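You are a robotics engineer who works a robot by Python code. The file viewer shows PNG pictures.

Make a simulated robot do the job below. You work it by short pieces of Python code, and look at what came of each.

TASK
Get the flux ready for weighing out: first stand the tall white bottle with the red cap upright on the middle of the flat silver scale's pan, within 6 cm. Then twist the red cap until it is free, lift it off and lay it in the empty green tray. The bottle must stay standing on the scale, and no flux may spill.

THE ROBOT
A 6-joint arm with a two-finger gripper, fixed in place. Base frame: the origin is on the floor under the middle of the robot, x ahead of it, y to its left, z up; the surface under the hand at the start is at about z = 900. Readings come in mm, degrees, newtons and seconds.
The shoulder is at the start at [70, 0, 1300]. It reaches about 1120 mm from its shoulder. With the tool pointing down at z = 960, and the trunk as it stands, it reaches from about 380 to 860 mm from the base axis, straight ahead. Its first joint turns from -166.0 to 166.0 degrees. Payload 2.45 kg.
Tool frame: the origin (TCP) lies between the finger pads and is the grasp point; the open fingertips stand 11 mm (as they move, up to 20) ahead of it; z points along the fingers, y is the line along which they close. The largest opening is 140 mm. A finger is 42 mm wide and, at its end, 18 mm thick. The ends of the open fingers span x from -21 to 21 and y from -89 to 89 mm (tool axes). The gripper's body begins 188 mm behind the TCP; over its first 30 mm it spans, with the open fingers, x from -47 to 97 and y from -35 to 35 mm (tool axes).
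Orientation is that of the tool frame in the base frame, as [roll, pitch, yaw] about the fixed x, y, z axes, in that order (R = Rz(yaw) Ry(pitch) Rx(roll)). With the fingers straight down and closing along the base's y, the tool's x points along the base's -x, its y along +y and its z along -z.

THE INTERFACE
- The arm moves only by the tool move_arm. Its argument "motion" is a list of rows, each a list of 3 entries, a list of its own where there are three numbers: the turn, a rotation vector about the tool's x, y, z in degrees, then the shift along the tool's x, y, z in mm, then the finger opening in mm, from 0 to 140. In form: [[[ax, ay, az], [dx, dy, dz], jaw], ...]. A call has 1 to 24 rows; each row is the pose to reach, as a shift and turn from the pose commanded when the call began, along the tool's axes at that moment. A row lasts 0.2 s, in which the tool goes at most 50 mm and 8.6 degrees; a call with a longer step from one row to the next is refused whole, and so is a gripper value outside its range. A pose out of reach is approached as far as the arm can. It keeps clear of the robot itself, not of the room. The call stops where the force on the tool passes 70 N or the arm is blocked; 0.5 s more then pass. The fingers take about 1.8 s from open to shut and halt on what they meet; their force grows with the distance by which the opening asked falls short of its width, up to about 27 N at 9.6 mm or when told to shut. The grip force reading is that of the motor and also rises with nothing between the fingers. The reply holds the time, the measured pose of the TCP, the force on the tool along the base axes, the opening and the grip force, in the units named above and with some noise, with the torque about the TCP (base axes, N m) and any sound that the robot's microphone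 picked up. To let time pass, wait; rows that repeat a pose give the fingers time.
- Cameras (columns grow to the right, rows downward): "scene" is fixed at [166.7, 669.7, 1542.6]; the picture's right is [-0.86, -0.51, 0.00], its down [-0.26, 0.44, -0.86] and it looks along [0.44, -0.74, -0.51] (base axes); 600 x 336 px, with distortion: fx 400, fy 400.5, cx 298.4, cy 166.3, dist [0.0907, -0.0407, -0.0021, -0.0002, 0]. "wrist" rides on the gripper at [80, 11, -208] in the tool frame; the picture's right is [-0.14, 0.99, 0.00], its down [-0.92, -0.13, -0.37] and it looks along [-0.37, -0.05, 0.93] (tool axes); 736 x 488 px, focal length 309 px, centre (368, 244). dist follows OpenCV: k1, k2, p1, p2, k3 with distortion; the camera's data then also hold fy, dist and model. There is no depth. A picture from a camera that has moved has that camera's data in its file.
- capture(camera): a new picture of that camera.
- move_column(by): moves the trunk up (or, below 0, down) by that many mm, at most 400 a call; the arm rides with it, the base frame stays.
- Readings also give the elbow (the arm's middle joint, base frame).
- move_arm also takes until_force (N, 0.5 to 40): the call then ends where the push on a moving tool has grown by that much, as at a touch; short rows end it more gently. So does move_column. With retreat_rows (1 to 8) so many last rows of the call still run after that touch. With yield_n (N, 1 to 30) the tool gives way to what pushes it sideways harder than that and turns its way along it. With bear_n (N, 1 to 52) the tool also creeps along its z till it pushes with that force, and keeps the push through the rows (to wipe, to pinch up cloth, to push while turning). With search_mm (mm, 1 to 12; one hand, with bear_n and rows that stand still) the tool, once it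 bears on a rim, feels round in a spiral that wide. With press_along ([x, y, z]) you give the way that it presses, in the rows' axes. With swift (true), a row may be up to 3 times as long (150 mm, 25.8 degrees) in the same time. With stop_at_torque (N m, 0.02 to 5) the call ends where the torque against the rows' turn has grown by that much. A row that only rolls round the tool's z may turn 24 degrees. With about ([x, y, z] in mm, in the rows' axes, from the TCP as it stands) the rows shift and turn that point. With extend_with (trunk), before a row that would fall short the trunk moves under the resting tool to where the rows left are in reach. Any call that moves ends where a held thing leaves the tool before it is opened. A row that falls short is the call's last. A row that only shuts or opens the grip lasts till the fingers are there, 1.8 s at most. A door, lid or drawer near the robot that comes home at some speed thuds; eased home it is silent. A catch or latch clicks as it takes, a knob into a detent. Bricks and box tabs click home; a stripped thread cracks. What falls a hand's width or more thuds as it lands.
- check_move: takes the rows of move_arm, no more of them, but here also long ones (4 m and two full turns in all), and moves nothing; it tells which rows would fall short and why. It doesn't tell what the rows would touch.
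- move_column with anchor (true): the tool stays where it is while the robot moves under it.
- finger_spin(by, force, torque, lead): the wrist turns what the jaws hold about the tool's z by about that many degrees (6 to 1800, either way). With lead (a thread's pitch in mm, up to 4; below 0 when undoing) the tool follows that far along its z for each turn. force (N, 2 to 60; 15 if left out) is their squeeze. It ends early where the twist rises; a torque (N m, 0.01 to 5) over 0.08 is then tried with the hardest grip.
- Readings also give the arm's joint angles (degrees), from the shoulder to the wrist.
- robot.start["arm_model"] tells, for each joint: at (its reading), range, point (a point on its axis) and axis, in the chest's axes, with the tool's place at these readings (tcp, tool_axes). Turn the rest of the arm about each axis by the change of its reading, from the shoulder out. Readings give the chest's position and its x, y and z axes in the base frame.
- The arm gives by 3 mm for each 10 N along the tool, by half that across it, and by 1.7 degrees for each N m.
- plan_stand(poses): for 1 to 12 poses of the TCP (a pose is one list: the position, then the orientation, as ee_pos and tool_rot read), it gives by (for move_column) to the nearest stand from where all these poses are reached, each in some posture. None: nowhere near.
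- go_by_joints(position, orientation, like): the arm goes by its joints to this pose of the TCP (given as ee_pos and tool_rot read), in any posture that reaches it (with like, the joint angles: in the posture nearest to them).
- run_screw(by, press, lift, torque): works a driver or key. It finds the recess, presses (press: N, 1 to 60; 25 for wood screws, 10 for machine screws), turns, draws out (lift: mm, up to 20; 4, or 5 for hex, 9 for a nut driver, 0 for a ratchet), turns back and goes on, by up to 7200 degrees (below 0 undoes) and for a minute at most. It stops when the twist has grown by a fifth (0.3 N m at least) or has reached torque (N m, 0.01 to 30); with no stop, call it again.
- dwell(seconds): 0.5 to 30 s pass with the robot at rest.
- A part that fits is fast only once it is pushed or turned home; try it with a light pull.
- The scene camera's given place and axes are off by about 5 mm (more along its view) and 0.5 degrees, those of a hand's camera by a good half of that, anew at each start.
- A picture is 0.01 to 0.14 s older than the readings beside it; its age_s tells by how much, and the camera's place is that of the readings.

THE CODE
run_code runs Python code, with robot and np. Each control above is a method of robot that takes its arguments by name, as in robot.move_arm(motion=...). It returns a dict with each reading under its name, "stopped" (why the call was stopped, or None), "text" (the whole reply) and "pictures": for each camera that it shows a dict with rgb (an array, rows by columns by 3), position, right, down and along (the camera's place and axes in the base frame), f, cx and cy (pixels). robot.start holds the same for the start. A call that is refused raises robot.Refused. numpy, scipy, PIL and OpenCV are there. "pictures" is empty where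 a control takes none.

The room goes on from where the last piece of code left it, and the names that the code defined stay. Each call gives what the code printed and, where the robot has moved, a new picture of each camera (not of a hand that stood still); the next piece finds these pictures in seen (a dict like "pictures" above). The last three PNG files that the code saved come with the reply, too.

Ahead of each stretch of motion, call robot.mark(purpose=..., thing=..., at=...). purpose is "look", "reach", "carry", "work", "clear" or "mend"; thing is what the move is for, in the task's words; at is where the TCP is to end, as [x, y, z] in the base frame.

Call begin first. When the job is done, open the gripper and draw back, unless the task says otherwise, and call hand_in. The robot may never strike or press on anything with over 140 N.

Request:
begin()

```text
The code runs in /workdir/runs/start0.
time: 0.0
ee_pos: [552.2, 185.3, 1229.4]
tool_rot: [180.0, -0.1, 180.0]
ft_force: [-0.7, 0.0, -0.4]
ft_torque: [0.0, -0.01, -0.01]
opening: 140.0
grip_force: 0.1
joint angles: [-21.1, 16.4, 0.0, 100.4, 0.0, 63.1, 21.1]
elbow: [214.8, 55.1, 1686.7]
trunk travel left (down, up): [-110.0, 120.0]
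chest position: [40.5, -0.8, 1299.7]
chest axes: [[1.0, 0.0004, 0.0], [-0.0004, 1.0, 0.0], [0.0, 0.0, 1.0]]
at 0 s; pictures: scene, wrist
```

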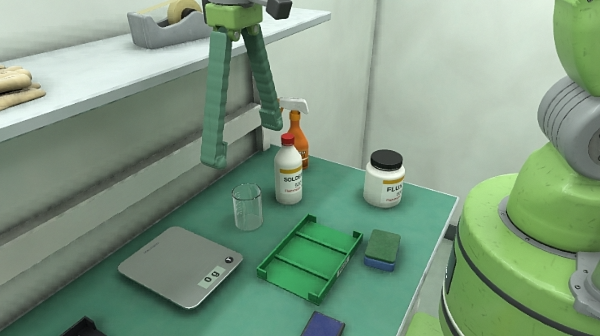

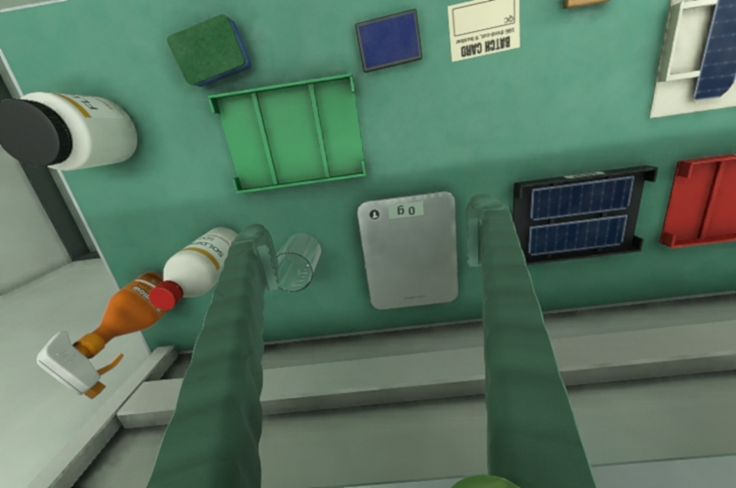

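```python
import cv2, json
from PIL import Image
s=robot.start
for k,v in s.items():
    if k!='pictures': print(k, v)
for c,p in s['pictures'].items():
    print(c,{k:(v if k!='rgb' else v.shape) for k,v in p.items()})
    Image.fromarray(p['rgb']).resize((p['rgb'].shape[1]*(3 if c=='scene' else 2),p['rgb'].shape[0]*(3 if c=='scene' else 2)),Image.LANCZOS).save(f'{c}0.png')
```

```text
stopped None
text time: 0.0
ee_pos: [552.2, 185.3, 1229.4]
tool_rot: [180.0, -0.1, 180.0]
ft_force: [-0.7, 0.0, -0.4]
ft_torque: [0.0, -0.01, -0.01]
opening: 140.0
grip_force: 0.1
joint angles: [-21.1, 16.4, 0.0, 100.4, 0.0, 63.1, 21.1]
elbow: [214.8, 55.1, 1686.7]
trunk travel left (down, up): [-110.0, 120.0]
chest position: [40.5, -0.8, 1299.7]
chest axes: [[1.0, 0.0004, 0.0], [-0.0004, 1.0, 0.0], [0.0, 0.0, 1.0]]
time 0.0
ee_pos [552.2, 185.3, 1229.4]
tool_rot [180.0, -0.1, 180.0]
ft_force [-0.7, 0.0, -0.4]
ft_torque [0.0, -0.01, -0.01]
opening 140.0
grip_force 0.1
joint angles [-21.1, 16.4, 0.0, 100.4, 0.0, 63.1, 21.1]
elbow [214.8, 55.1, 1686.7]
trunk travel left (down, up) [-110.0, 120.0]
chest position [40.5, -0.8, 1299.7]
chest axes [[1.0, 0.0004, 0.0], [-0.0004, 1.0, 0.0], [0.0, 0.0, 1.0]]
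arm_model {'at': [-21.09, 16.44, 0.0, 100.43, 0.0, 63.13, 21.06], 'range': [[-164.0, 164.0], [-84.0, 118.0], [0.0, 0.0], [2.0, 147.0], [-164.0, 164.0], [-115.0, 115.0], [-172.0, 172.0]], 'point': [[30.0, 0.0, -175.0], [30.0, 0.0, 0.0], [63.0, 12.7, 119.7], [175.7, 56.2, 387.7], [294.9, 102.1, 367.9], [512.2, 186.0, 249.8], [512.2, 186.0, 179.8]], 'axis': [[0.0, 0.0, -1.0], [-0.3598, 0.933, 0.0], [0.0, 0.0, 0.0], [-0.3598, 0.933, 0.0], [0.8323, 0.321, -0.4519], [-0.3599, 0.933, 0.0], [0.0, 0.0, -1.0]], 'slides': [False, False, False, False, False, False, False], 'tcp': [512.2, 185.9, -70.2], 'tool_axes': [[-1.0, -0.0005, 0.0], [-0.0005, 1.0, 0.0], [0.0, 0.0, -1.0]]}
scene {'position': array([ 166.7,  669.7, 1542.6]), 'right': array([-0.8603, -0.5099,  0.    ]), 'down': array([-0.2599,  0.4386, -0.8603]), 'along': array([ 0.4386, -0.7401, -0.5098]), 'f': 400.0, 'cx': 298.4, 'cy': 166.3, 'fy': 400.5, 'dist': array([ 0.0907, -0.0407, -0.0021, -0.0002,  0.    ]), 'model': 'radial', 'age_s': 0.131, 'rgb': (336, 600, 3)}
wrist {'position': array([ 472. ,  196.1, 1438.6]), 'right': array([ 1.360e-01,  9.907e-01, -7.000e-04]), 'down': array([ 0.9213, -0.1261,  0.368 ]), 'along': array([ 0.3645, -0.0507, -0.9298]), 'f': 308.8, 'cx': 368.0, 'cy': 244.0, 'age_s': 0.105, 'rgb': (488, 736, 3)}
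at 0 s; pictures: scene0.png, wrist0.png
```

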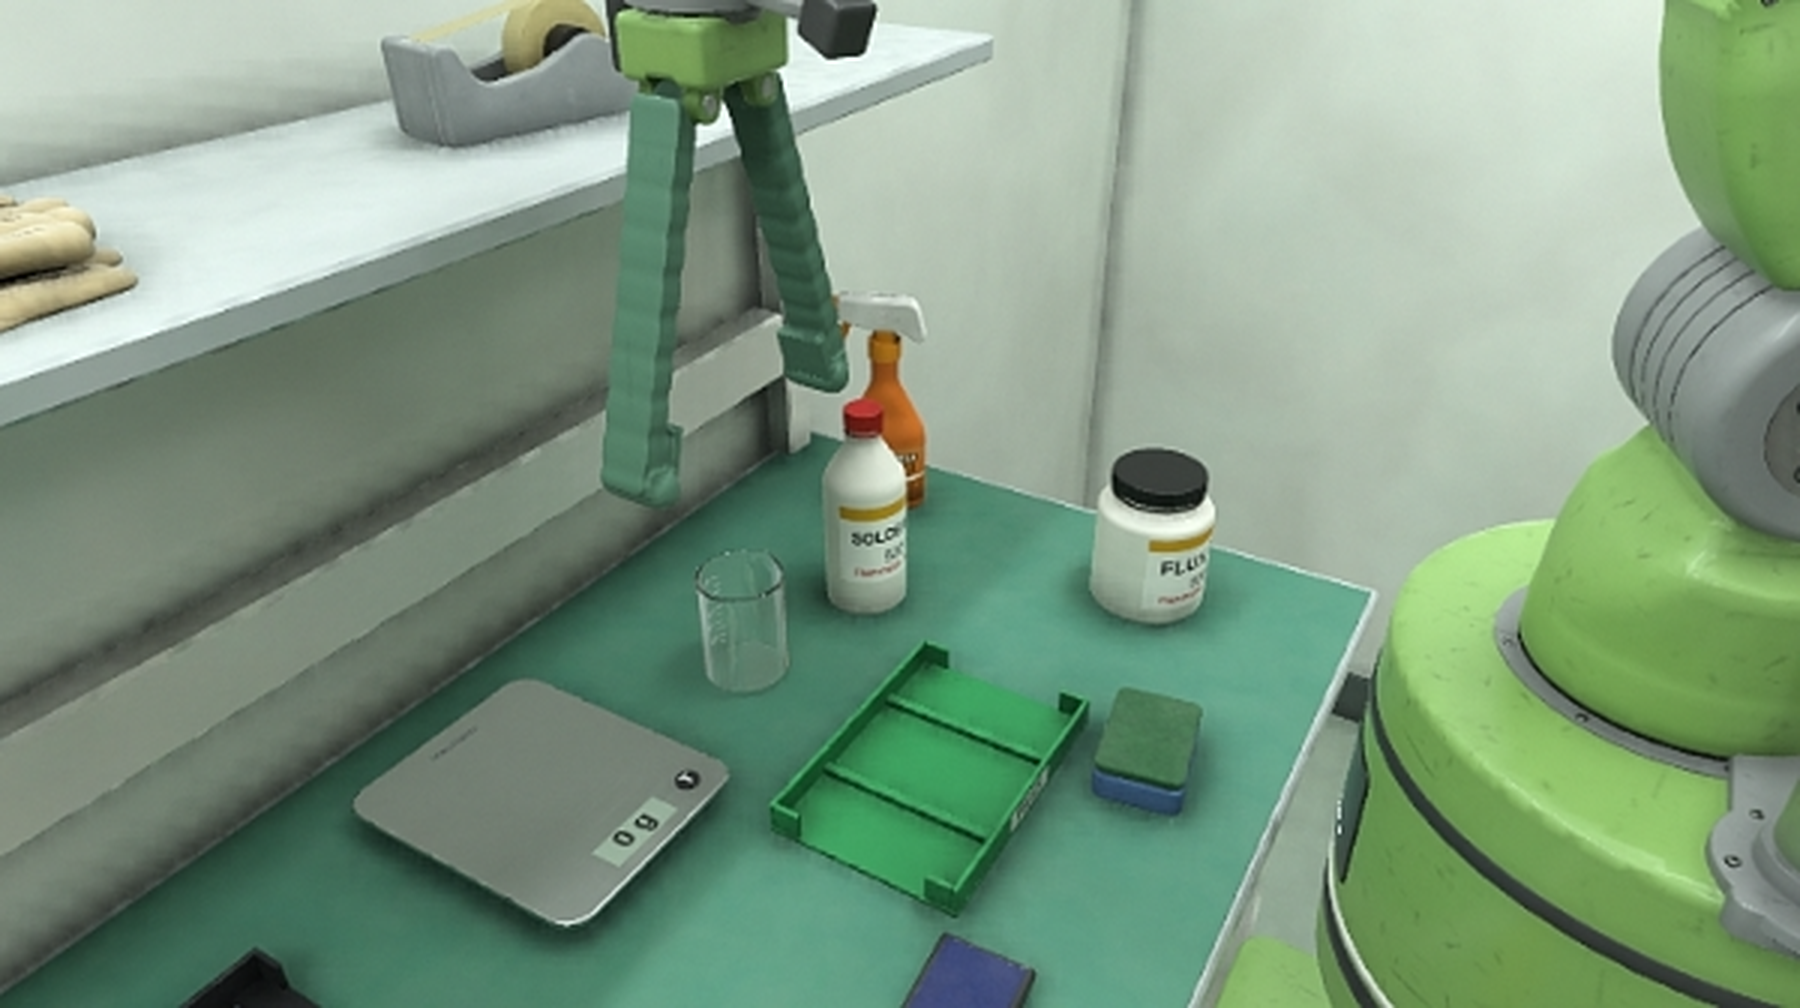

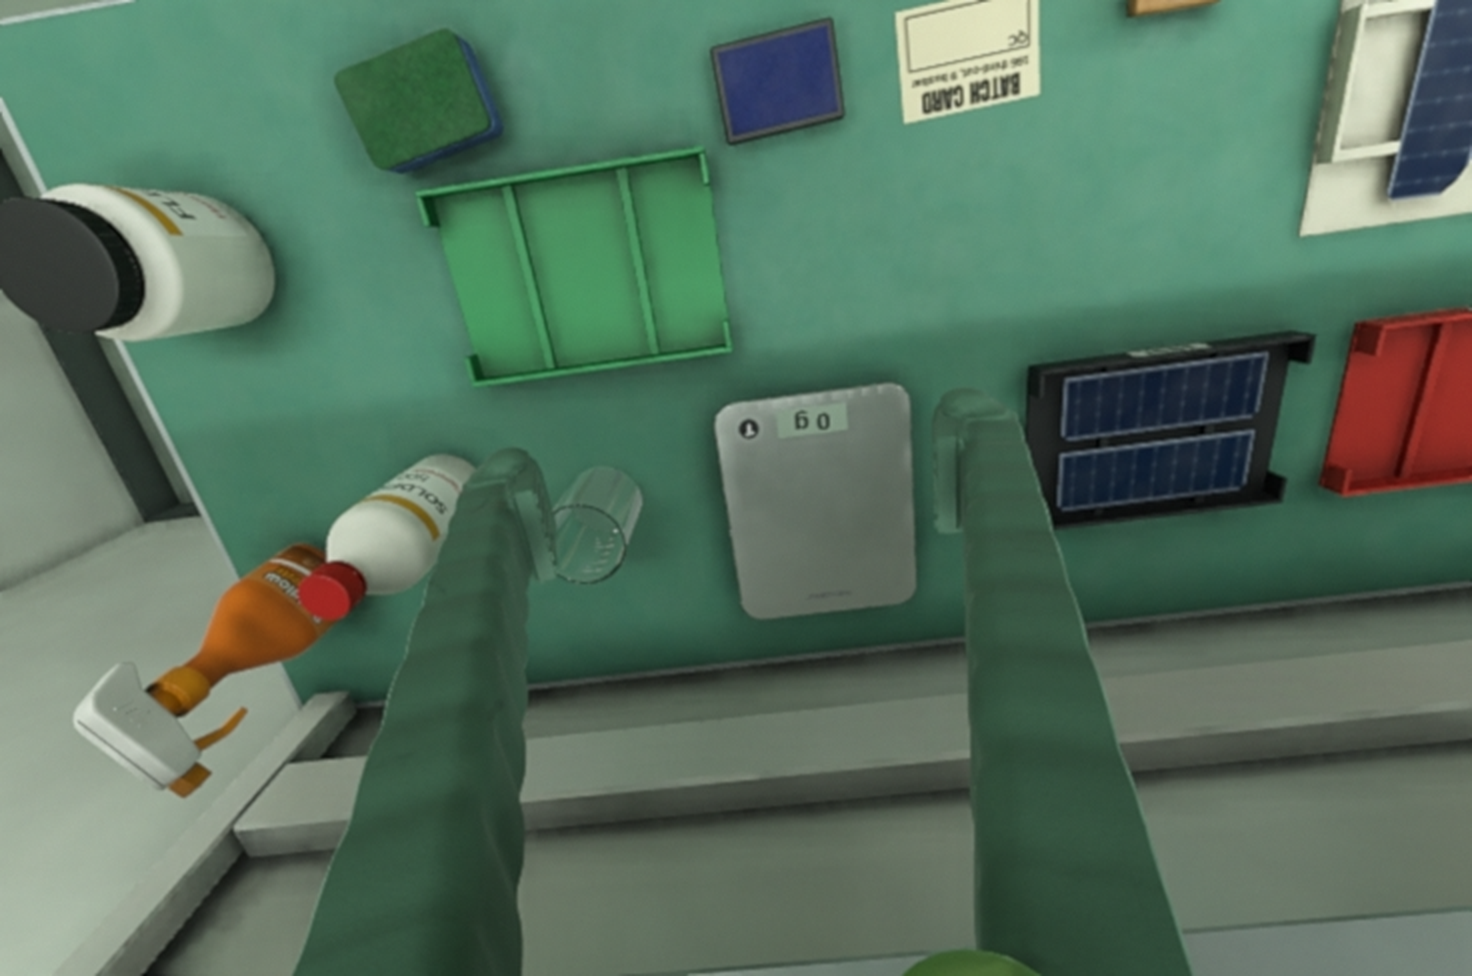

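```python
from scipy.spatial.transform import Rotation as Rot
P0=robot.start['pictures']
def ray(p,u,v):
    if 'dist' in p:
        K=np.array([[p['f'],0,p['cx']],[0,p['fy'],p['cy']],[0,0,1]])
        x,y=cv2.undistortPoints(np.array([[[u,v]]],float),K,np.array(p['dist']))[0,0]
    else:
        x,y=(u-p['cx'])/p['f'],(v-p['cy'])/p['f']
    d=x*np.array(p['right'])+y*np.array(p['down'])+np.array(p['along'])
    return np.array(p['position'],float),d/np.linalg.norm(d)
def onz(p,u,v,z):
    o,d=ray(p,u,v); return o+d*(z-o[2])/d[2]
def proj(p,X):
    X=np.atleast_2d(np.array(X,float))-p['position']
    x=X@p['right']/(X@p['along']); y=X@p['down']/(X@p['along'])
    if 'dist' in p:
        k1,k2,p1,p2,k3=p['dist']; r2=x*x+y*y; g=1+k1*r2+k2*r2**2+k3*r2**3
        x,y=x*g+2*p1*x*y+p2*(r2+2*x*x), y*g+p1*(r2+2*y*y)+2*p2*x*y
    return np.stack([x*p['f']+p['cx'],y*p.get('fy',p['f'])+p['cy']],1)
def tri(*obs):
    A=np.zeros((3,3));b=np.zeros(3);rs=[ray(*o) for o in obs]
    for o,d in rs:
        M=np.eye(3)-np.outer(d,d);A+=M;b+=M@o
    X=np.linalg.solve(A,b)
    return X.round(1),[round(float(np.linalg.norm(np.cross(X-o,d))),1) for o,d in rs]
def crop(p,u0,v0,u1,v1,k,name,grid=10):
    im=cv2.resize(p['rgb'][v0:v1,u0:u1],None,fx=k,fy=k,interpolation=cv2.INTER_CUBIC).copy()
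    if grid:
        for u in range((u0//grid+1)*grid,u1,grid):
            x=int((u-u0+.5)*k); cv2.line(im,(x,0),(x,8),(255,255,0),1); cv2.putText(im,str(u),(x-12,20),0,.35,(255,255,0),1)
        for v in range((v0//grid+1)*grid,v1,grid):
            y=int((v-v0+.5)*k); cv2.line(im,(0,y),(8,y),(255,255,0),1); cv2.putText(im,str(v),(10,y+4),0,.35,(255,255,0),1)
    Image.fromarray(im).save(name); return im
S=P0['scene'];W=P0['wrist']
s3=lambda u,v:(S,(u+.5)/3-.5,(v+.5)/3-.5)
w2=lambda u,v:(W,(u+.5)/2-.5,(v+.5)/2-.5)
print('cap top',tri(s3(863,409),w2(326,596)))
print('tray',tri(s3(927,644),w2(475,383)),tri(s3(1087,702),w2(418,195)),tri(s3(955,897),w2(704,150)),tri(s3(772,805),w2(731,349)))
print('scale btn',tri(s3(686,778),w2(749,429)),'disp',tri(s3(634,832),w2(812,420)),'logo',tri(s3(455,743),w2(829,595)))
print('beaker top',tri(s3(740,574),w2(587,543)))
print('jar top',tri(s3(1160,468),w2(55,264)))
print('spray top',tri(s3(880,298),w2(120,730)))
crop(S,255,90,325,215,8,'a.png'); crop(W,130,210,290,330,7,'b.png')
```

```text
cap top (array([ 644.7,  -88.7, 1099.4]), [3.0, 3.0])
tray (array([550.5, -32.6, 929.6]), [2.2, 2.2]) (array([407.8, -33.4, 929.4]), [2.5, 2.5]) (array([407.5, 182.6, 924. ]), [3.2, 3.2]) (array([552.7, 182.2, 929.7]), [3.2, 3.2])
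scale btn (array([623.7, 188.3, 925.1]), [4.0, 4.0]) disp (array([624.6, 243.2, 920.3]), [4.0, 4.0]) logo (array([800.6, 242.8, 920.2]), [3.0, 3.0])
beaker top (array([ 673.9,   51.6, 1005.4]), [2.7, 2.7])
jar top (array([ 427.8, -207.5, 1047.8]), [0.2, 0.2])
spray top (array([ 689.6, -195. , 1153.1]), [5.5, 5.5])
at 0 s; pictures: a.png, b.png
```

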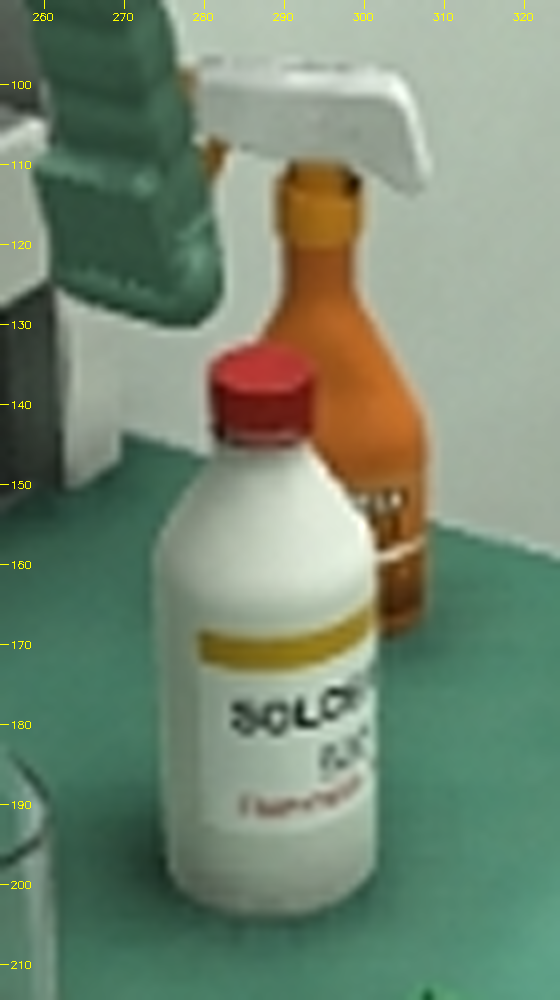

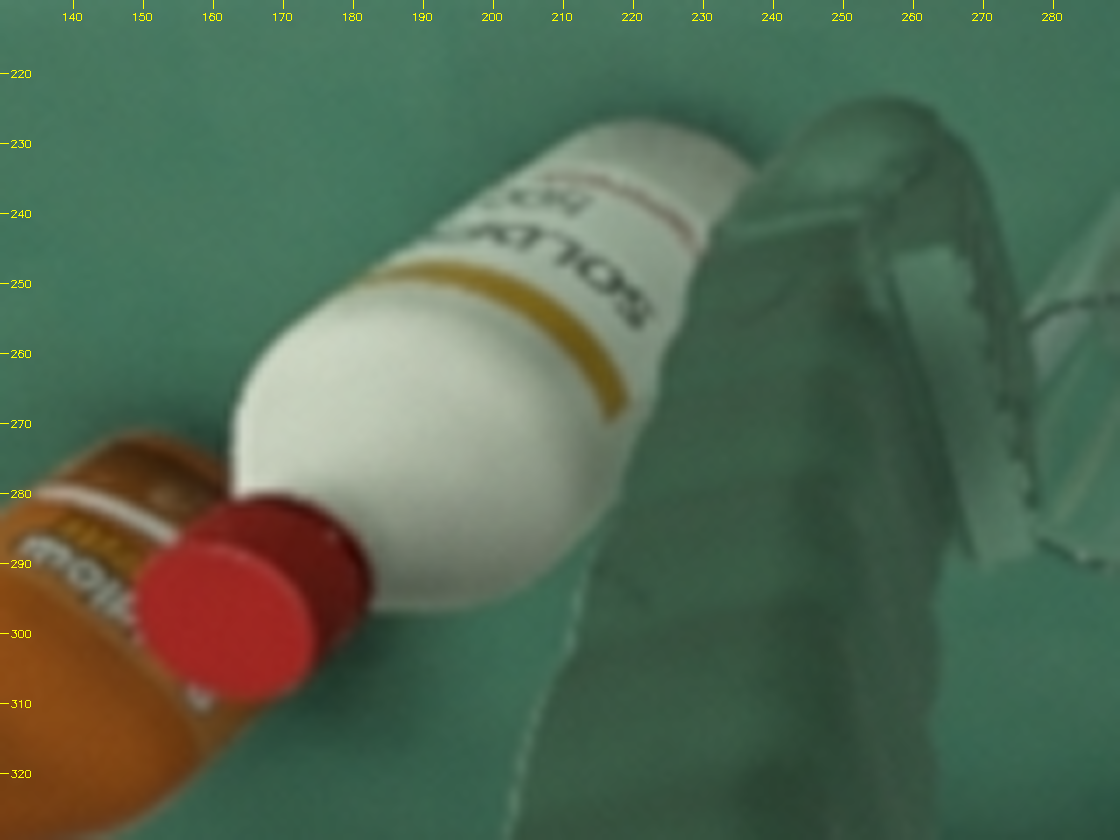

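```python
def plane(o1,o2):
    o,d1=ray(*o1);_,d2=ray(*o2);n=np.cross(d1,d2);return o,n/np.linalg.norm(n)
o,n=plane(w2(700,974),w2(1470,911))
for px in [(0,391),(300,283),(600,176),(991,38)]:
    a,d=ray(*s3(*px)); print('shelf edge',(a+d*((o-a)@n)/(d@n)).round())
print('scale corners W',[onz(*w2(*q),920).round() for q in [(714,404),(908,380),(918,600),(745,621)]])
print('scale corners S',[onz(*s3(*q),920).round() for q in [(738,772),(572,932),(346,802),(522,674)]])
print('card',[onz(*w2(*q),900).round() for q in [(905,124),(1040,95)]])
print('table corner S',onz(*s3(1373,592),900),onz(*s3(812,433),900))
print('table edge W',onz(*w2(3,100),900),onz(*w2(300,705),900),onz(*w2(0,22),900),onz(*w2(150,2),900))
print('table edge S',onz(*s3(1195,1000),900))
print('blue',tri(s3(946,934),w2(728,144)),tri(s3(1036,970),w2(711,47)))
# finger tips in the scene
R0=Rot.from_euler('xyz',robot.start['tool_rot'],degrees=True).as_matrix();t0=np.array(robot.start['ee_pos'])
for q in [(21,89,11),(-21,89,11),(21,70,11),(21,-89,11),(-21,-70,11),(21,-70,11)]:
    print(q,proj(S,t0+R0@q)*3+1,proj(W,t0+R0@q)*2+.5)
im=cv2.resize(S['rgb'],None,fx=6,fy=6,interpolation=cv2.INTER_CUBIC)
imw=cv2.resize(W['rgb'],None,fx=6,fy=6,interpolation=cv2.INTER_CUBIC)
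def circ(im,p,c,r,k,col=(0,255,255),off=(0,0)):
    a=np.linspace(0,2*np.pi,60);X=np.stack([c[0]+r*np.cos(a),c[1]+r*np.sin(a),c[2]+0*a],1)
    q=((proj(p,X)-off+.5)*k-.5).round().astype(np.int32);cv2.polylines(im,[q],True,col,1)
for I,p in((im,S),(imw,W)):
    for z,r in[(1099,16),(1080,16),(1030,36),(900,36)]:circ(I,p,(644.7,-88.7,z),r,6)
Image.fromarray(im[120*6:215*6,250*6:330*6]).save('a.png');Image.fromarray(imw[210*6:330*6,130*6:290*6]).save('b.png')
```

```text
shelf edge [ 582.  512. 1375.]
shelf edge [ 566.  418. 1384.]
shelf edge [ 552.  277. 1392.]
shelf edge [ 542.  -86. 1396.]
scale corners W [array([596., 159., 920.]), array([597., 325., 920.]), array([815., 327., 920.]), array([816., 157., 920.])]
scale corners S [array([603., 162., 920.]), array([606., 327., 920.]), array([823., 323., 920.]), array([822., 159., 920.])]
card [array([405., 334., 900.]), array([400., 435., 900.])]
table corner S [ 257.60626162 -343.36615955  900.        ] [ 880.79420698 -344.01063845  900.        ]
table edge W [ 297.22654341 -336.71486304  900.        ] [ 869.97024917 -338.99836451  900.        ] [ 251.73697236 -311.23919354  900.        ] [ 255.33317693 -198.09250183  900.        ]
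table edge S [257.12619372 159.10298355 900.        ]
blue (array([404.1, 200.6, 910.1]), [3.1, 3.1]) (array([342.8, 197.4, 913.1]), [3.3, 3.3])
(21, 89, 11) [[678.08654742 520.74100009]] [[974.51032833 387.49629475]]
(-21, 89, 11) [[615.51763533 499.52416624]] [[973.95431675 494.50145597]]
(21, 70, 11) [[701.50663664 504.39602982]] [[921.41708151 394.55926488]]
(21, -89, 11) [[862.23664954 391.7909133 ]] [[494.44295484 451.35943596]]
(-21, -70, 11) [[789.33462603 388.30210167]] [[570.29960678 544.69185046]]
(21, -70, 11) [[845.76540757 403.36589155]] [[543.89300379 444.78111877]]
at 0 s; pictures: a.png, b.png
```

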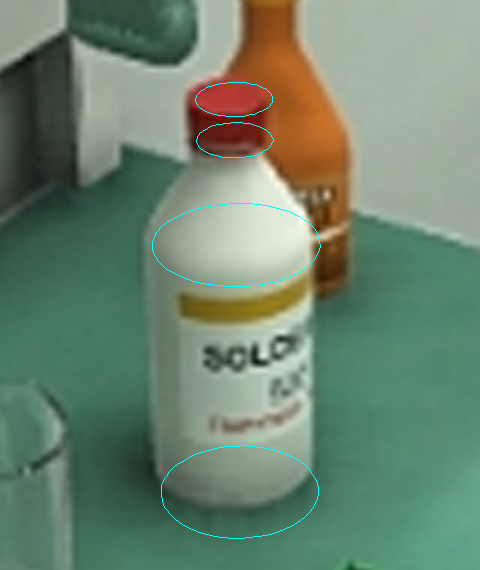

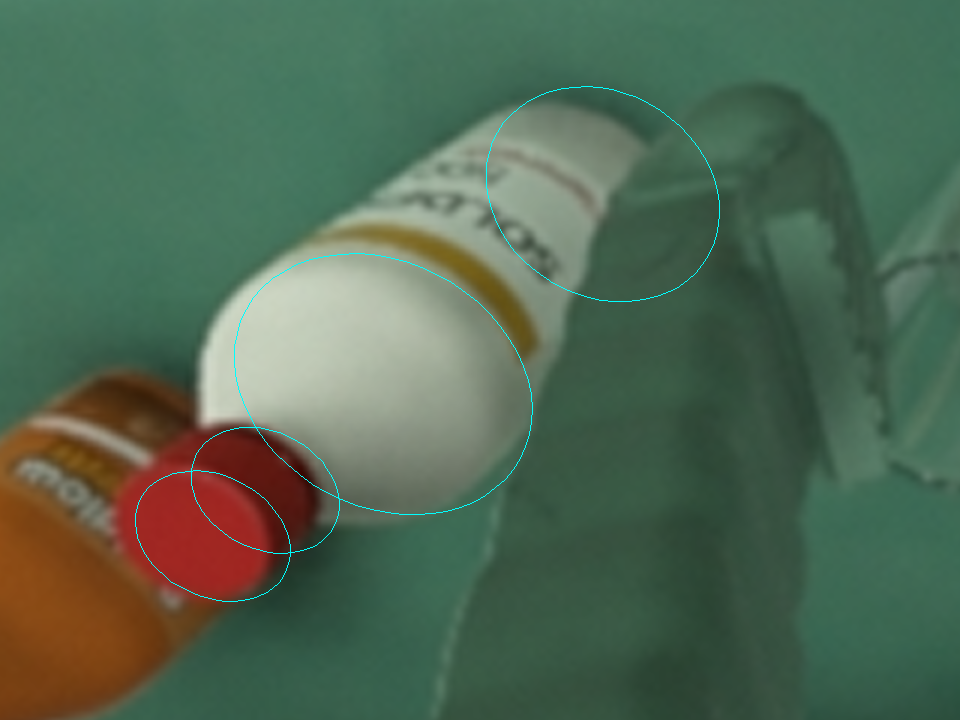

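```python
o,n=plane(w2(700,974),w2(1470,911))
for px in [(0,428),(300,316),(600,207),(991,61)]:
    a,d=ray(*s3(*px)); print('shelf lower edge',(a+d*((o-a)@n)/(d@n)).round())
a,d=ray(*s3(991,61));print('corner if y=-343',a+d*(-343-a[1])/d[1])
a,d=ray(*s3(991,38));print('corner top if y=-343',a+d*(-343-a[1])/d[1])
crop(W,300,400,736,488,3,'a.png',20);crop(S,0,0,340,170,5,'b.png',20);
```

```text
shelf lower edge [ 649.  491. 1335.]
shelf lower edge [ 634.  379. 1344.]
shelf lower edge [ 628.  202. 1346.]
shelf lower edge [ 626. -256. 1345.]
corner if y=-343 [ 668.92450077 -343.         1326.83343573]
corner top if y=-343 [ 669.86367792 -343.         1345.64791483]
at 0 s; pictures: a.png, b.png
```

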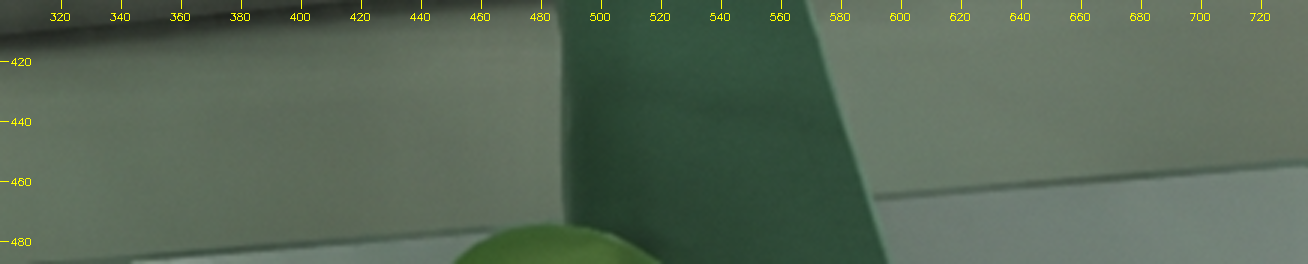

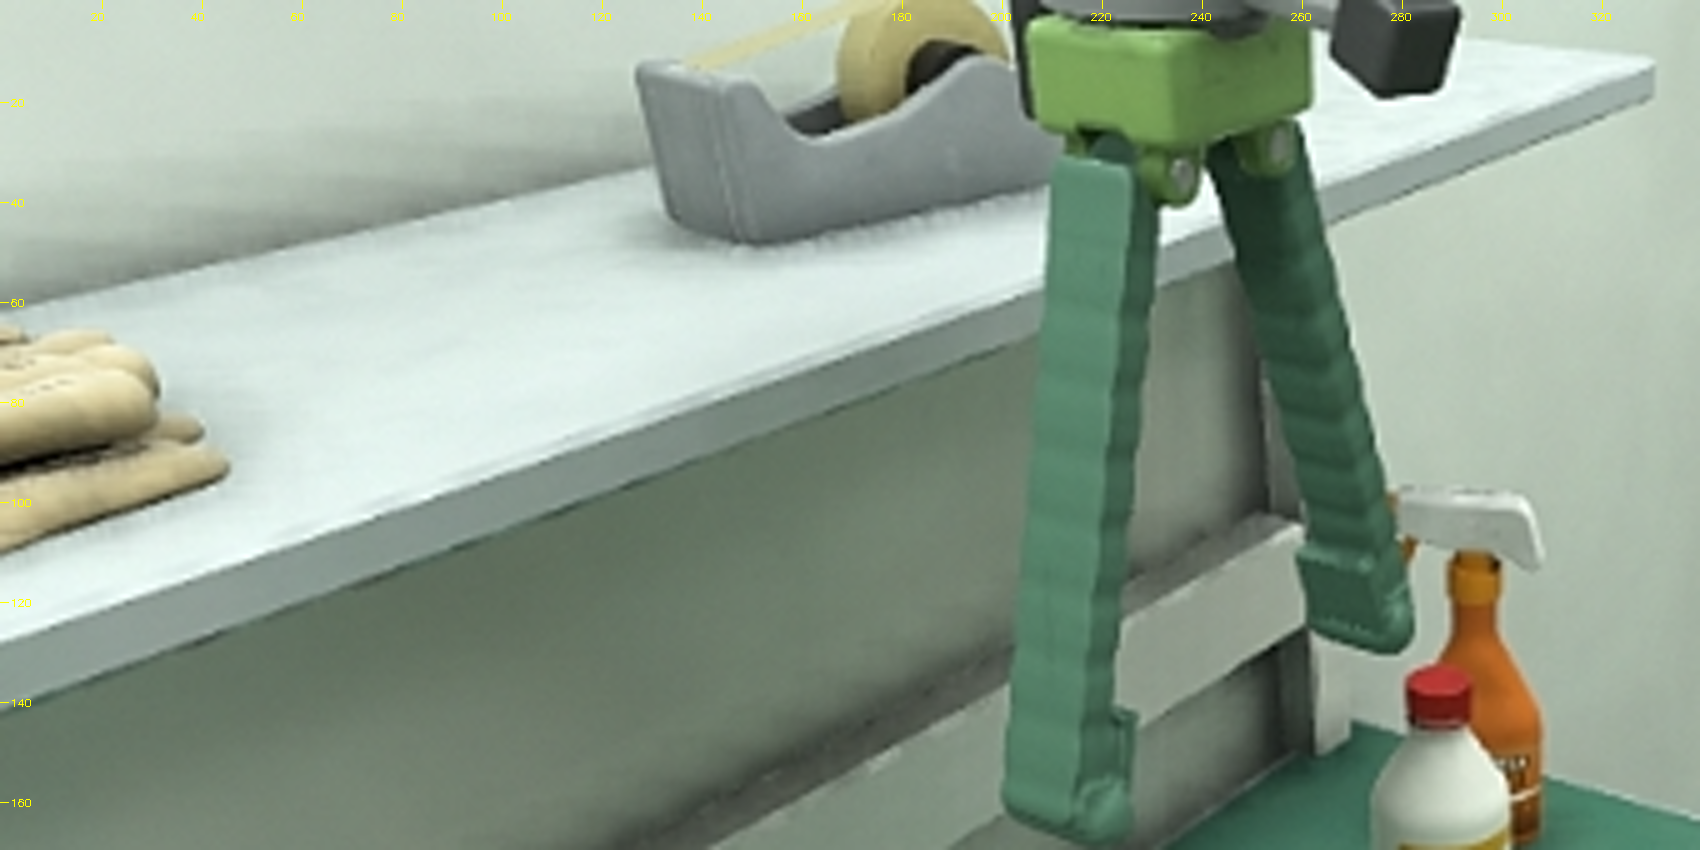

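```python
from scipy.optimize import least_squares
from scipy.spatial.transform import Slerp
print('spray collar',tri((S,294.5,115),w2(180,690)))
print('spray base front S',onz(S,298,168.5,900),'right',onz(S,307.5,164,903),' W',onz(W,150,271.5,903))
print('beaker base',onz(*s3(745,668),902),onz(*w2(608,497),902))
AM=robot.start['arm_model'];CH=np.array(robot.start['chest position'])
def fk(q,ch=CH):
    R=np.eye(3);t=np.zeros(3);pts=[]
    for i in range(7):
        p=np.array(AM['point'][i]);a=np.array(AM['axis'][i])
        pts.append(R@p+t+ch)
        Ri=Rot.from_rotvec(a*np.radians(q[i]-AM['at'][i])).as_matrix()
        t=t+R@(p-Ri@p);R=R@Ri
    return R@np.array(AM['tcp'])+t+ch,R@np.array(AM['tool_axes']).T,np.array(pts)
def ik(p,R,q0,ch=CH):
    idx=[0,1,3,4,5,6]
    def f(x):
        q=np.zeros(7);q[idx]=x;a,b,_=fk(q,ch)
        return np.r_[a-p,300*Rot.from_matrix(b@R.T).as_rotvec()]
    r=least_squares(f,np.array(q0)[idx]);q=np.zeros(7);q[idx]=r.x;return q,np.linalg.norm(r.fun)
def ori(phi,th):
    ph,t=np.radians([phi,th]);z=np.array([np.cos(t)*np.cos(ph),np.cos(t)*np.sin(ph),-np.sin(t)]);y=np.array([-np.sin(ph),np.cos(ph),0]);return np.stack([np.cross(y,z),y,z],1)
np.set_printoptions(suppress=True,precision=2,linewidth=160)
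for th in (20,30):
  q=np.array([-45,40,0,90,-90,90,60.])
  q=np.array(AM['at'])
  for a in np.linspace(0,1,10): q,e=ik(t0+(np.array([705,243,1122])-t0)*a,ori(-60*a,90+(th-90)*a),q)
  for phi in range(-60,81,10):
    q,e=ik(np.array([705,243,1122]),ori(phi,th),q);pts=fk(q)[2]
    print(th,phi,q.round(),round(e,1),'elbow',pts[3].round(),'wrist',pts[5].round())
```

```text
spray collar (array([ 706. , -223.6, 1092.2]), [2.4, 2.4])
spray base front S [ 713.76624727 -250.97735058  900.        ] right [ 699.45195435 -285.80624509  903.        ]  W [ 681.41406845 -258.72338628  903.        ]
beaker base [685.78224602  44.48232408 902.        ] [674.47979748  46.03835262 902.        ]
20 -60 [-46.  62.   0.  70. -65.  88. 134.] 0.0 elbow [ 338.  278. 1458.] wrist [ 555.  503. 1231.]
20 -50 [-47.  56.   0.  83. -72.  79. 139.] 0.0 elbow [ 321.  269. 1498.] wrist [ 512.  473. 1231.]
20 -40 [-47.  51.   0.  95. -81.  72. 144.] 0.0 elbow [ 308.  256. 1529.] wrist [ 475.  436. 1231.]
20 -30 [-47.  47.   0. 106. -92.  66. 151.] 0.0 elbow [ 299.  240. 1554.] wrist [ 445.  393. 1231.]
20 -20 [ -45.   44.    0.  115. -106.   62.  158.] 0.0 elbow [ 295.  221. 1574.] wrist [ 422.  346. 1231.]
20 -10 [ -41.   41.    0.  123. -123.   60.  165.] 0.0 elbow [ 298.  198. 1588.] wrist [ 409.  295. 1231.]
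20 0 [ -36.   39.    0.  129. -140.   60.  172.] 0.0 elbow [ 307.  172. 1598.] wrist [ 404.  243. 1231.]
20 10 [ -30.   38.    0.  133. -159.   61.  176.] 0.0 elbow [ 320.  141. 1604.] wrist [ 409.  191. 1231.]
20 20 [ -22.   37.    0.  134. -178.   62.  180.] 0.0 elbow [ 335.  105. 1606.] wrist [ 422.  140. 1231.]
20 30 [ -14.   38.    0.  133. -197.   61.  183.] 0.0 elbow [ 348.   69. 1605.] wrist [ 445.   93. 1231.]
20 40 [  -7.   39.    0.  130. -216.   60.  187.] 0.0 elbow [ 359.   35. 1600.] wrist [ 475.   50. 1231.]
20 50 [  -2.   40.    0.  124. -234.   60.  193.] 0.0 elbow [ 370.    8. 1591.] wrist [ 512.   13. 1231.]
20 60 [   2.   43.    0.  117. -250.   62.  201.] 0.0 elbow [ 383.  -11. 1577.] wrist [ 555.  -17. 1231.]
20 70 [   4.   46.    0.  108. -265.   65.  208.] 0.0 elbow [ 398.  -25. 1559.] wrist [ 602.  -40. 1231.]
20 80 [   5.   50.    0.   97. -277.   71.  214.] 0.0 elbow [ 415.  -32. 1535.] wrist [ 653.  -53. 1231.]
30 -60 [-44.  57.   0.  72. -58.  81. 131.] 0.0 elbow [ 335.  258. 1494.] wrist [ 567.  483. 1282.]
30 -50 [-45.  51.   0.  85. -65.  72. 133.] 0.0 elbow [ 317.  246. 1530.] wrist [ 527.  455. 1282.]
30 -40 [-45.  46.   0.  96. -74.  64. 137.] 0.0 elbow [ 302.  231. 1559.] wrist [ 493.  421. 1282.]
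30 -30 [-44.  42.   0. 105. -85.  57. 141.] 0.0 elbow [ 291.  213. 1583.] wrist [ 465.  382. 1282.]
30 -20 [-42.  38.   0. 114. -99.  51. 148.] 0.0 elbow [ 284.  193. 1602.] wrist [ 445.  338. 1282.]
30 -10 [ -39.   35.    0.  121. -116.   47.  155.] 0.0 elbow [ 282.  170. 1617.] wrist [ 432.  291. 1282.]
30 0 [ -34.   33.    0.  126. -135.   44.  163.] 0.0 elbow [ 285.  146. 1627.] wrist [ 428.  243. 1282.]
30 10 [ -28.   31.    0.  130. -156.   43.  171.] 0.0 elbow [ 292.  119. 1634.] wrist [ 432.  195. 1282.]
30 20 [ -22.   31.    0.  131. -178.   42.  179.] 0.0 elbow [ 301.   91. 1636.] wrist [ 445.  148. 1282.]
30 30 [ -15.   31.    0.  131. -199.   43.  187.] 0.0 elbow [ 312.   64. 1634.] wrist [ 465.  105. 1282.]
30 40 [  -9.   33.    0.  127. -221.   44.  195.] 0.0 elbow [ 325.   39. 1629.] wrist [ 493.   65. 1282.]
30 50 [  -4.   35.    0.  122. -240.   46.  203.] 0.0 elbow [ 339.   18. 1619.] wrist [ 527.   31. 1282.]
30 60 [  -0.   37.    0.  115. -258.   50.  211.] 0.0 elbow [ 355.    1. 1605.] wrist [ 566.    3. 1282.]
30 70 [   2.   41.    0.  107. -272.   55.  217.] 0.0 elbow [ 374.  -10. 1587.] wrist [ 610.  -17. 1282.]
30 80 [   3.   45.    0.   98. -284.   62.  222.] 0.0 elbow [ 394.  -17. 1564.] wrist [ 657.  -30. 1282.]
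at 0 s; pictures: none, as the robot has not moved
```

```python
pre=np.array([575,-19,1085.]);Rpre=ori(-45,35)
qpre,e=ik(pre,Rpre,[-28,30,0,135,80,-60,-40]);print(qpre,e)
q0=np.array(AM['at'])
for a in np.linspace(0,1,11):
    p,R,pts=fk(q0+(qpre-q0)*a)
    tips=np.array([p+R@[x,y,11] for x in(-21,21) for y in(-89,89)])
    body=np.array([p+R@[x,y,z] for x in(-47,97) for y in(-35,35) for z in(-188,-218)])
    print(round(a,1),p.round(),'tip maxx',tips[:,0].max().round(),'z',tips[:,2].min().round(),tips[:,2].max().round(),'body maxx',body[:,0].max().round(),'wrist',pts[5].round())
eul=lambda R:Rot.from_matrix(R).as_euler('xyz',degrees=True).round(2).tolist()
poses=[(pre,Rpre),([648,-92,1000],ori(-35,30)),([570,50,1060],ori(-45,30)),([705,243,1020],ori(-50,30)),([705,243,1122],ori(-55,25)),([705,243,1122],ori(20,25)),([705,243,1122],ori(60,25)),([480,75,935],ori(-70,35))]
q=qpre
for p,R in poses:
    q,e=ik(np.array(p,float),R,q);print(p,q.round(),round(e,1),fk(q)[2][5].round())
print(robot.plan_stand(poses=[[float(x) for x in p]+eul(R) for p,R in poses])['text'])
```

```text
[-27.64  30.6    0.   138.18  80.7  -52.4  -13.57] 3.025474195253957e-10
0.0 [ 553.  185. 1230.] tip maxx 574.0 z 1218.0 1218.0 body maxx 600.0 wrist [ 553.  185. 1550.]
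0.1 [ 568.  235. 1198.] tip maxx 590.0 z 1172.0 1201.0 body maxx 602.0 wrist [ 546.  189. 1513.]
0.2 [ 585.  273. 1173.] tip maxx 611.0 z 1136.0 1189.0 body maxx 605.0 wrist [ 537.  192. 1479.]
0.3 [ 606.  295. 1153.] tip maxx 636.0 z 1107.0 1178.0 body maxx 607.0 wrist [ 526.  193. 1445.]
0.4 [ 627.  298. 1134.] tip maxx 663.0 z 1083.0 1166.0 body maxx 608.0 wrist [ 512.  193. 1413.]
0.5 [ 646.  281. 1116.] tip maxx 688.0 z 1062.0 1151.0 body maxx 605.0 wrist [ 496.  192. 1383.]
0.6 [ 659.  245. 1098.] tip maxx 708.0 z 1044.0 1134.0 body maxx 599.0 wrist [ 477.  189. 1356.]
0.7 [ 660.  192. 1082.] tip maxx 716.0 z 1032.0 1116.0 body maxx 586.0 wrist [ 458.  185. 1330.]
0.8 [ 647.  127. 1072.] tip maxx 710.0 z 1028.0 1101.0 body maxx 567.0 wrist [ 436.  180. 1307.]
0.9 [ 618.   54. 1072.] tip maxx 689.0 z 1036.0 1093.0 body maxx 541.0 wrist [ 413.  174. 1286.]
1.0 [ 575.  -19. 1085.] tip maxx 653.0 z 1061.0 1096.0 body maxx 510.0 wrist [ 390.  166. 1269.]
[ 575.  -19. 1085.] [-28.  31.   0. 138.  81. -52. -14.] 0.0 [ 390.  166. 1269.]
[648, -92, 1000] [-11.  48.   0. 135.  45. -62.   3.] 0.0 [ 421.   67. 1160.]
[570, 50, 1060] [-39.  40.   0. 132.  89. -60. -10.] 0.0 [ 374.  246. 1220.]
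[705, 243, 1020] [-45.  61.   0.  82. 113. -69. -39.] 0.0 [ 527.  455. 1180.]
[705, 243, 1122] [-46.  56.   0.  78. 115. -80. -46.] 0.0 [ 539.  481. 1257.]
[705, 243, 1122] [-22.  34.   0. 133.   2. -52.  -1.] 0.0 [ 432.  144. 1257.]
[705, 243, 1122] [  1.  40.   0. 116. -74. -56.  25.] 0.0 [ 560.   -8. 1257.]
[480, 75, 935] [-45.  57.   0. 117. 119. -58.  -7.] 0.0 [ 390.  321. 1119.]
by: 0.0
at 0 s; pictures: scene, wrist
```

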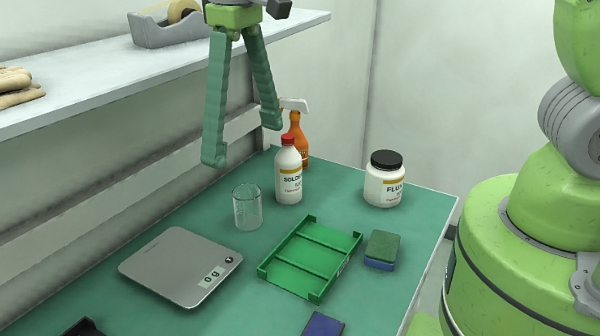

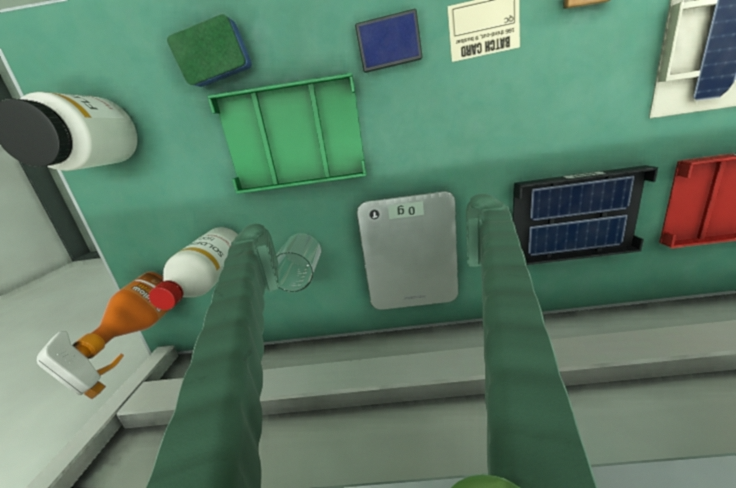

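```python
def sim(pre,Rpre):
    qpre,e=ik(np.array(pre,float),Rpre,[-28,30,0,135,70,-50,-20]);print(pre,qpre.round(),round(e,2))
    for a in np.linspace(0,1,11):
        p,R,pts=fk(q0+(qpre-q0)*a)
        tips=np.array([p+R@[x,y,11] for x in(-21,21) for y in(-89,89)])
        body=np.array([p+R@[x,y,z] for x in(-47,97) for y in(-35,35) for z in(-188,-218)])
        print('  ',round(a,1),p.round(),'tip maxx',tips[:,0].max().round(),'z',tips[:,2].min().round(),'body maxx',body[:,0].max().round(),'wrist',pts[5].round())
    return qpre
sim([585,-45,1110],ori(-35,42));sim([590,-50,1075],ori(-30,35));sim([595,-60,1080],ori(-25,40))
```

```text
[585, -45, 1110] [-16.  20.   0. 143.  67. -39. -22.] 0.0
   0.0 [ 553.  185. 1230.] tip maxx 574.0 z 1218.0 body maxx 600.0 wrist [ 553.  185. 1550.]
   0.1 [ 565.  217. 1204.] tip maxx 587.0 z 1180.0 body maxx 600.0 wrist [ 545.  178. 1520.]
   0.2 [ 580.  239. 1183.] tip maxx 603.0 z 1150.0 body maxx 601.0 wrist [ 535.  169. 1492.]
   0.3 [ 598.  250. 1168.] tip maxx 624.0 z 1127.0 body maxx 601.0 wrist [ 523.  160. 1466.]
   0.4 [ 617.  246. 1154.] tip maxx 646.0 z 1108.0 body maxx 600.0 wrist [ 510.  151. 1440.]
   0.5 [ 634.  228. 1142.] tip maxx 668.0 z 1093.0 body maxx 598.0 wrist [ 494.  142. 1416.]
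   0.6 [ 646.  195. 1130.] tip maxx 686.0 z 1081.0 body maxx 592.0 wrist [ 476.  132. 1394.]
   0.7 [ 649.  147. 1119.] tip maxx 696.0 z 1073.0 body maxx 581.0 wrist [ 457.  122. 1374.]
   0.8 [ 642.   89. 1111.] tip maxx 696.0 z 1069.0 body maxx 565.0 wrist [ 436.  112. 1355.]
   0.9 [ 620.   24. 1107.] tip maxx 682.0 z 1073.0 body maxx 544.0 wrist [ 414.  102. 1339.]
   1.0 [ 585.  -45. 1110.] tip maxx 654.0 z 1087.0 body maxx 516.0 wrist [ 390.   91. 1324.]
[590, -50, 1075] [-16.  30.   0. 147.  47. -53.  -3.] 0.0
   0.0 [ 553.  185. 1230.] tip maxx 574.0 z 1218.0 body maxx 600.0 wrist [ 553.  185. 1550.]
   0.1 [ 570.  208. 1191.] tip maxx 593.0 z 1170.0 body maxx 604.0 wrist [ 548.  178. 1509.]
   0.2 [ 587.  223. 1158.] tip maxx 613.0 z 1129.0 body maxx 607.0 wrist [ 539.  170. 1470.]
   0.3 [ 604.  227. 1130.] tip maxx 634.0 z 1094.0 body maxx 607.0 wrist [ 527.  160. 1433.]
   0.4 [ 620.  219. 1105.] tip maxx 654.0 z 1065.0 body maxx 604.0 wrist [ 511.  150. 1398.]
   0.5 [ 633.  198. 1085.] tip maxx 672.0 z 1042.0 body maxx 598.0 wrist [ 492.  139. 1366.]
   0.6 [ 641.  165. 1069.] tip maxx 684.0 z 1026.0 body maxx 587.0 wrist [ 471.  128. 1338.]
   0.7 [ 641.  120. 1059.] tip maxx 690.0 z 1017.0 body maxx 572.0 wrist [ 447.  116. 1312.]
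   0.8 [ 633.   67. 1055.] tip maxx 687.0 z 1017.0 body maxx 552.0 wrist [ 420.  104. 1291.]
   0.9 [ 616.    9. 1060.] tip maxx 674.0 z 1028.0 body maxx 527.0 wrist [ 392.   93. 1273.]
   1.0 [ 590.  -50. 1075.] tip maxx 653.0 z 1051.0 body maxx 497.0 wrist [ 363.   81. 1259.]
[595, -60, 1080] [ -8.  25.   0. 147.  38. -43.  -7.] 0.0
   0.0 [ 553.  185. 1230.] tip maxx 574.0 z 1218.0 body maxx 600.0 wrist [ 553.  185. 1550.]
   0.1 [ 570.  197. 1195.] tip maxx 592.0 z 1175.0 body maxx 604.0 wrist [ 548.  171. 1513.]
   0.2 [ 586.  202. 1165.] tip maxx 611.0 z 1138.0 body maxx 607.0 wrist [ 540.  157. 1478.]
   0.3 [ 603.  199. 1139.] tip maxx 630.0 z 1107.0 body maxx 607.0 wrist [ 529.  142. 1445.]
   0.4 [ 617.  186. 1118.] tip maxx 648.0 z 1081.0 body maxx 604.0 wrist [ 514.  126. 1415.]
   0.5 [ 629.  164. 1100.] tip maxx 664.0 z 1061.0 body maxx 598.0 wrist [ 497.  111. 1386.]
   0.6 [ 636.  133. 1085.] tip maxx 675.0 z 1046.0 body maxx 588.0 wrist [ 476.   96. 1360.]
   0.7 [ 638.   93. 1075.] tip maxx 681.0 z 1037.0 body maxx 574.0 wrist [ 454.   82. 1337.]
   0.8 [ 632.   46. 1070.] tip maxx 680.0 z 1035.0 body maxx 556.0 wrist [ 428.   68. 1317.]
   0.9 [ 618.   -6. 1072.] tip maxx 670.0 z 1042.0 body maxx 533.0 wrist [ 401.   55. 1300.]
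   1.0 [ 595.  -60. 1080.] tip maxx 652.0 z 1057.0 body maxx 507.0 wrist [ 373.   44. 1286.]
at 0 s; pictures: none, as the robot has not moved
```

```python
pre=np.array([586,-43,1102.]);Rpre=ori(-38,40)
qpre,e=ik(pre,Rpre,[-18,22,0,140,70,-42,-20]);print(qpre)
robot.mark(purpose='reach',thing='tall white bottle with the red cap',at=[648,-92,1000])
r=robot.go_by_joints(position=pre.tolist(),orientation=eul(Rpre),like=qpre.round(1).tolist())
print(r['text'])
```

```text
[-18.64  22.96   0.   141.58  69.87 -42.96 -19.08]
time: 3.4
ee_pos: [586.8, -44.6, 1100.6]
tool_rot: [-179.8, 49.9, 142.1]
ft_force: [-0.2, 0.0, 0.0]
ft_torque: [0.01, 0.02, -0.02]
opening: 140.0
grip_force: 0.0
joint angles: [-18.4, 23.0, 0.0, 141.5, 69.8, -42.9, -19.3]
elbow: [259.8, 64.0, 1668.9]
trunk travel left (down, up): [-110.0, 120.0]
chest position: [40.6, -1.0, 1299.7]
chest axes: [[1.0, 0.0, -0.0001], [0.0, 1.0, 0.0002], [0.0001, -0.0002, 1.0]]
at 3 s; pictures: scene, wrist
```

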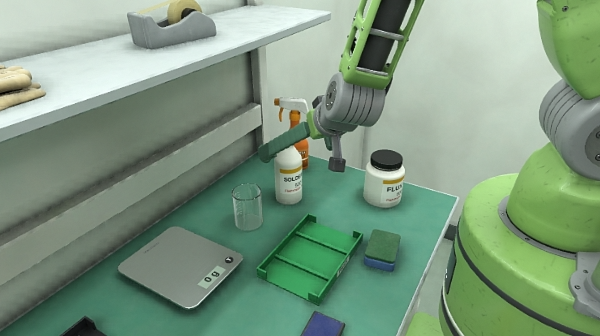

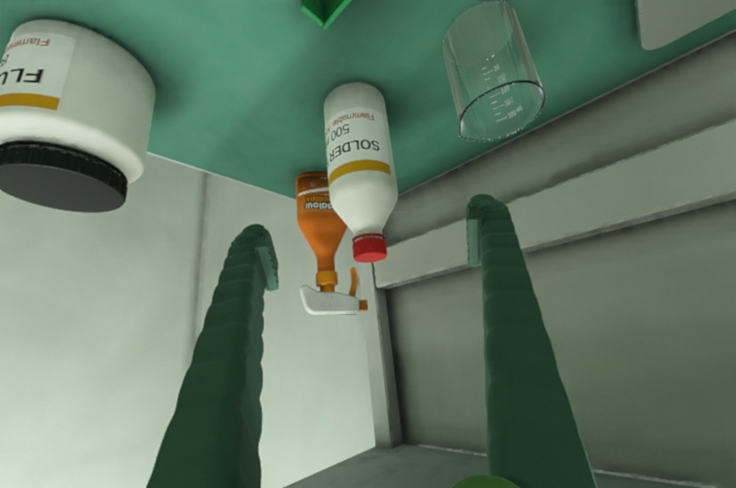

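```python
S1,W1=seen['scene'],seen['wrist'];r1=r
print({k:v for k,v in W1.items() if k!='rgb'})
crop(W1,305,70,420,275,5,'a.png');crop(W1,340,215,400,275,14,'b.png',5);crop(S1,240,0,440,200,5,'c.png',20);
```

```text
{'position': array([ 425.7,   93.1, 1175.4]), 'right': array([0.68, 0.72, 0.1 ]), 'down': array([ 0.17, -0.29,  0.94]), 'along': array([ 0.71, -0.62, -0.32]), 'f': 308.8, 'cx': 368.0, 'cy': 244.0, 'age_s': 0.117}
at 3 s; pictures: a.png, b.png, c.png
```

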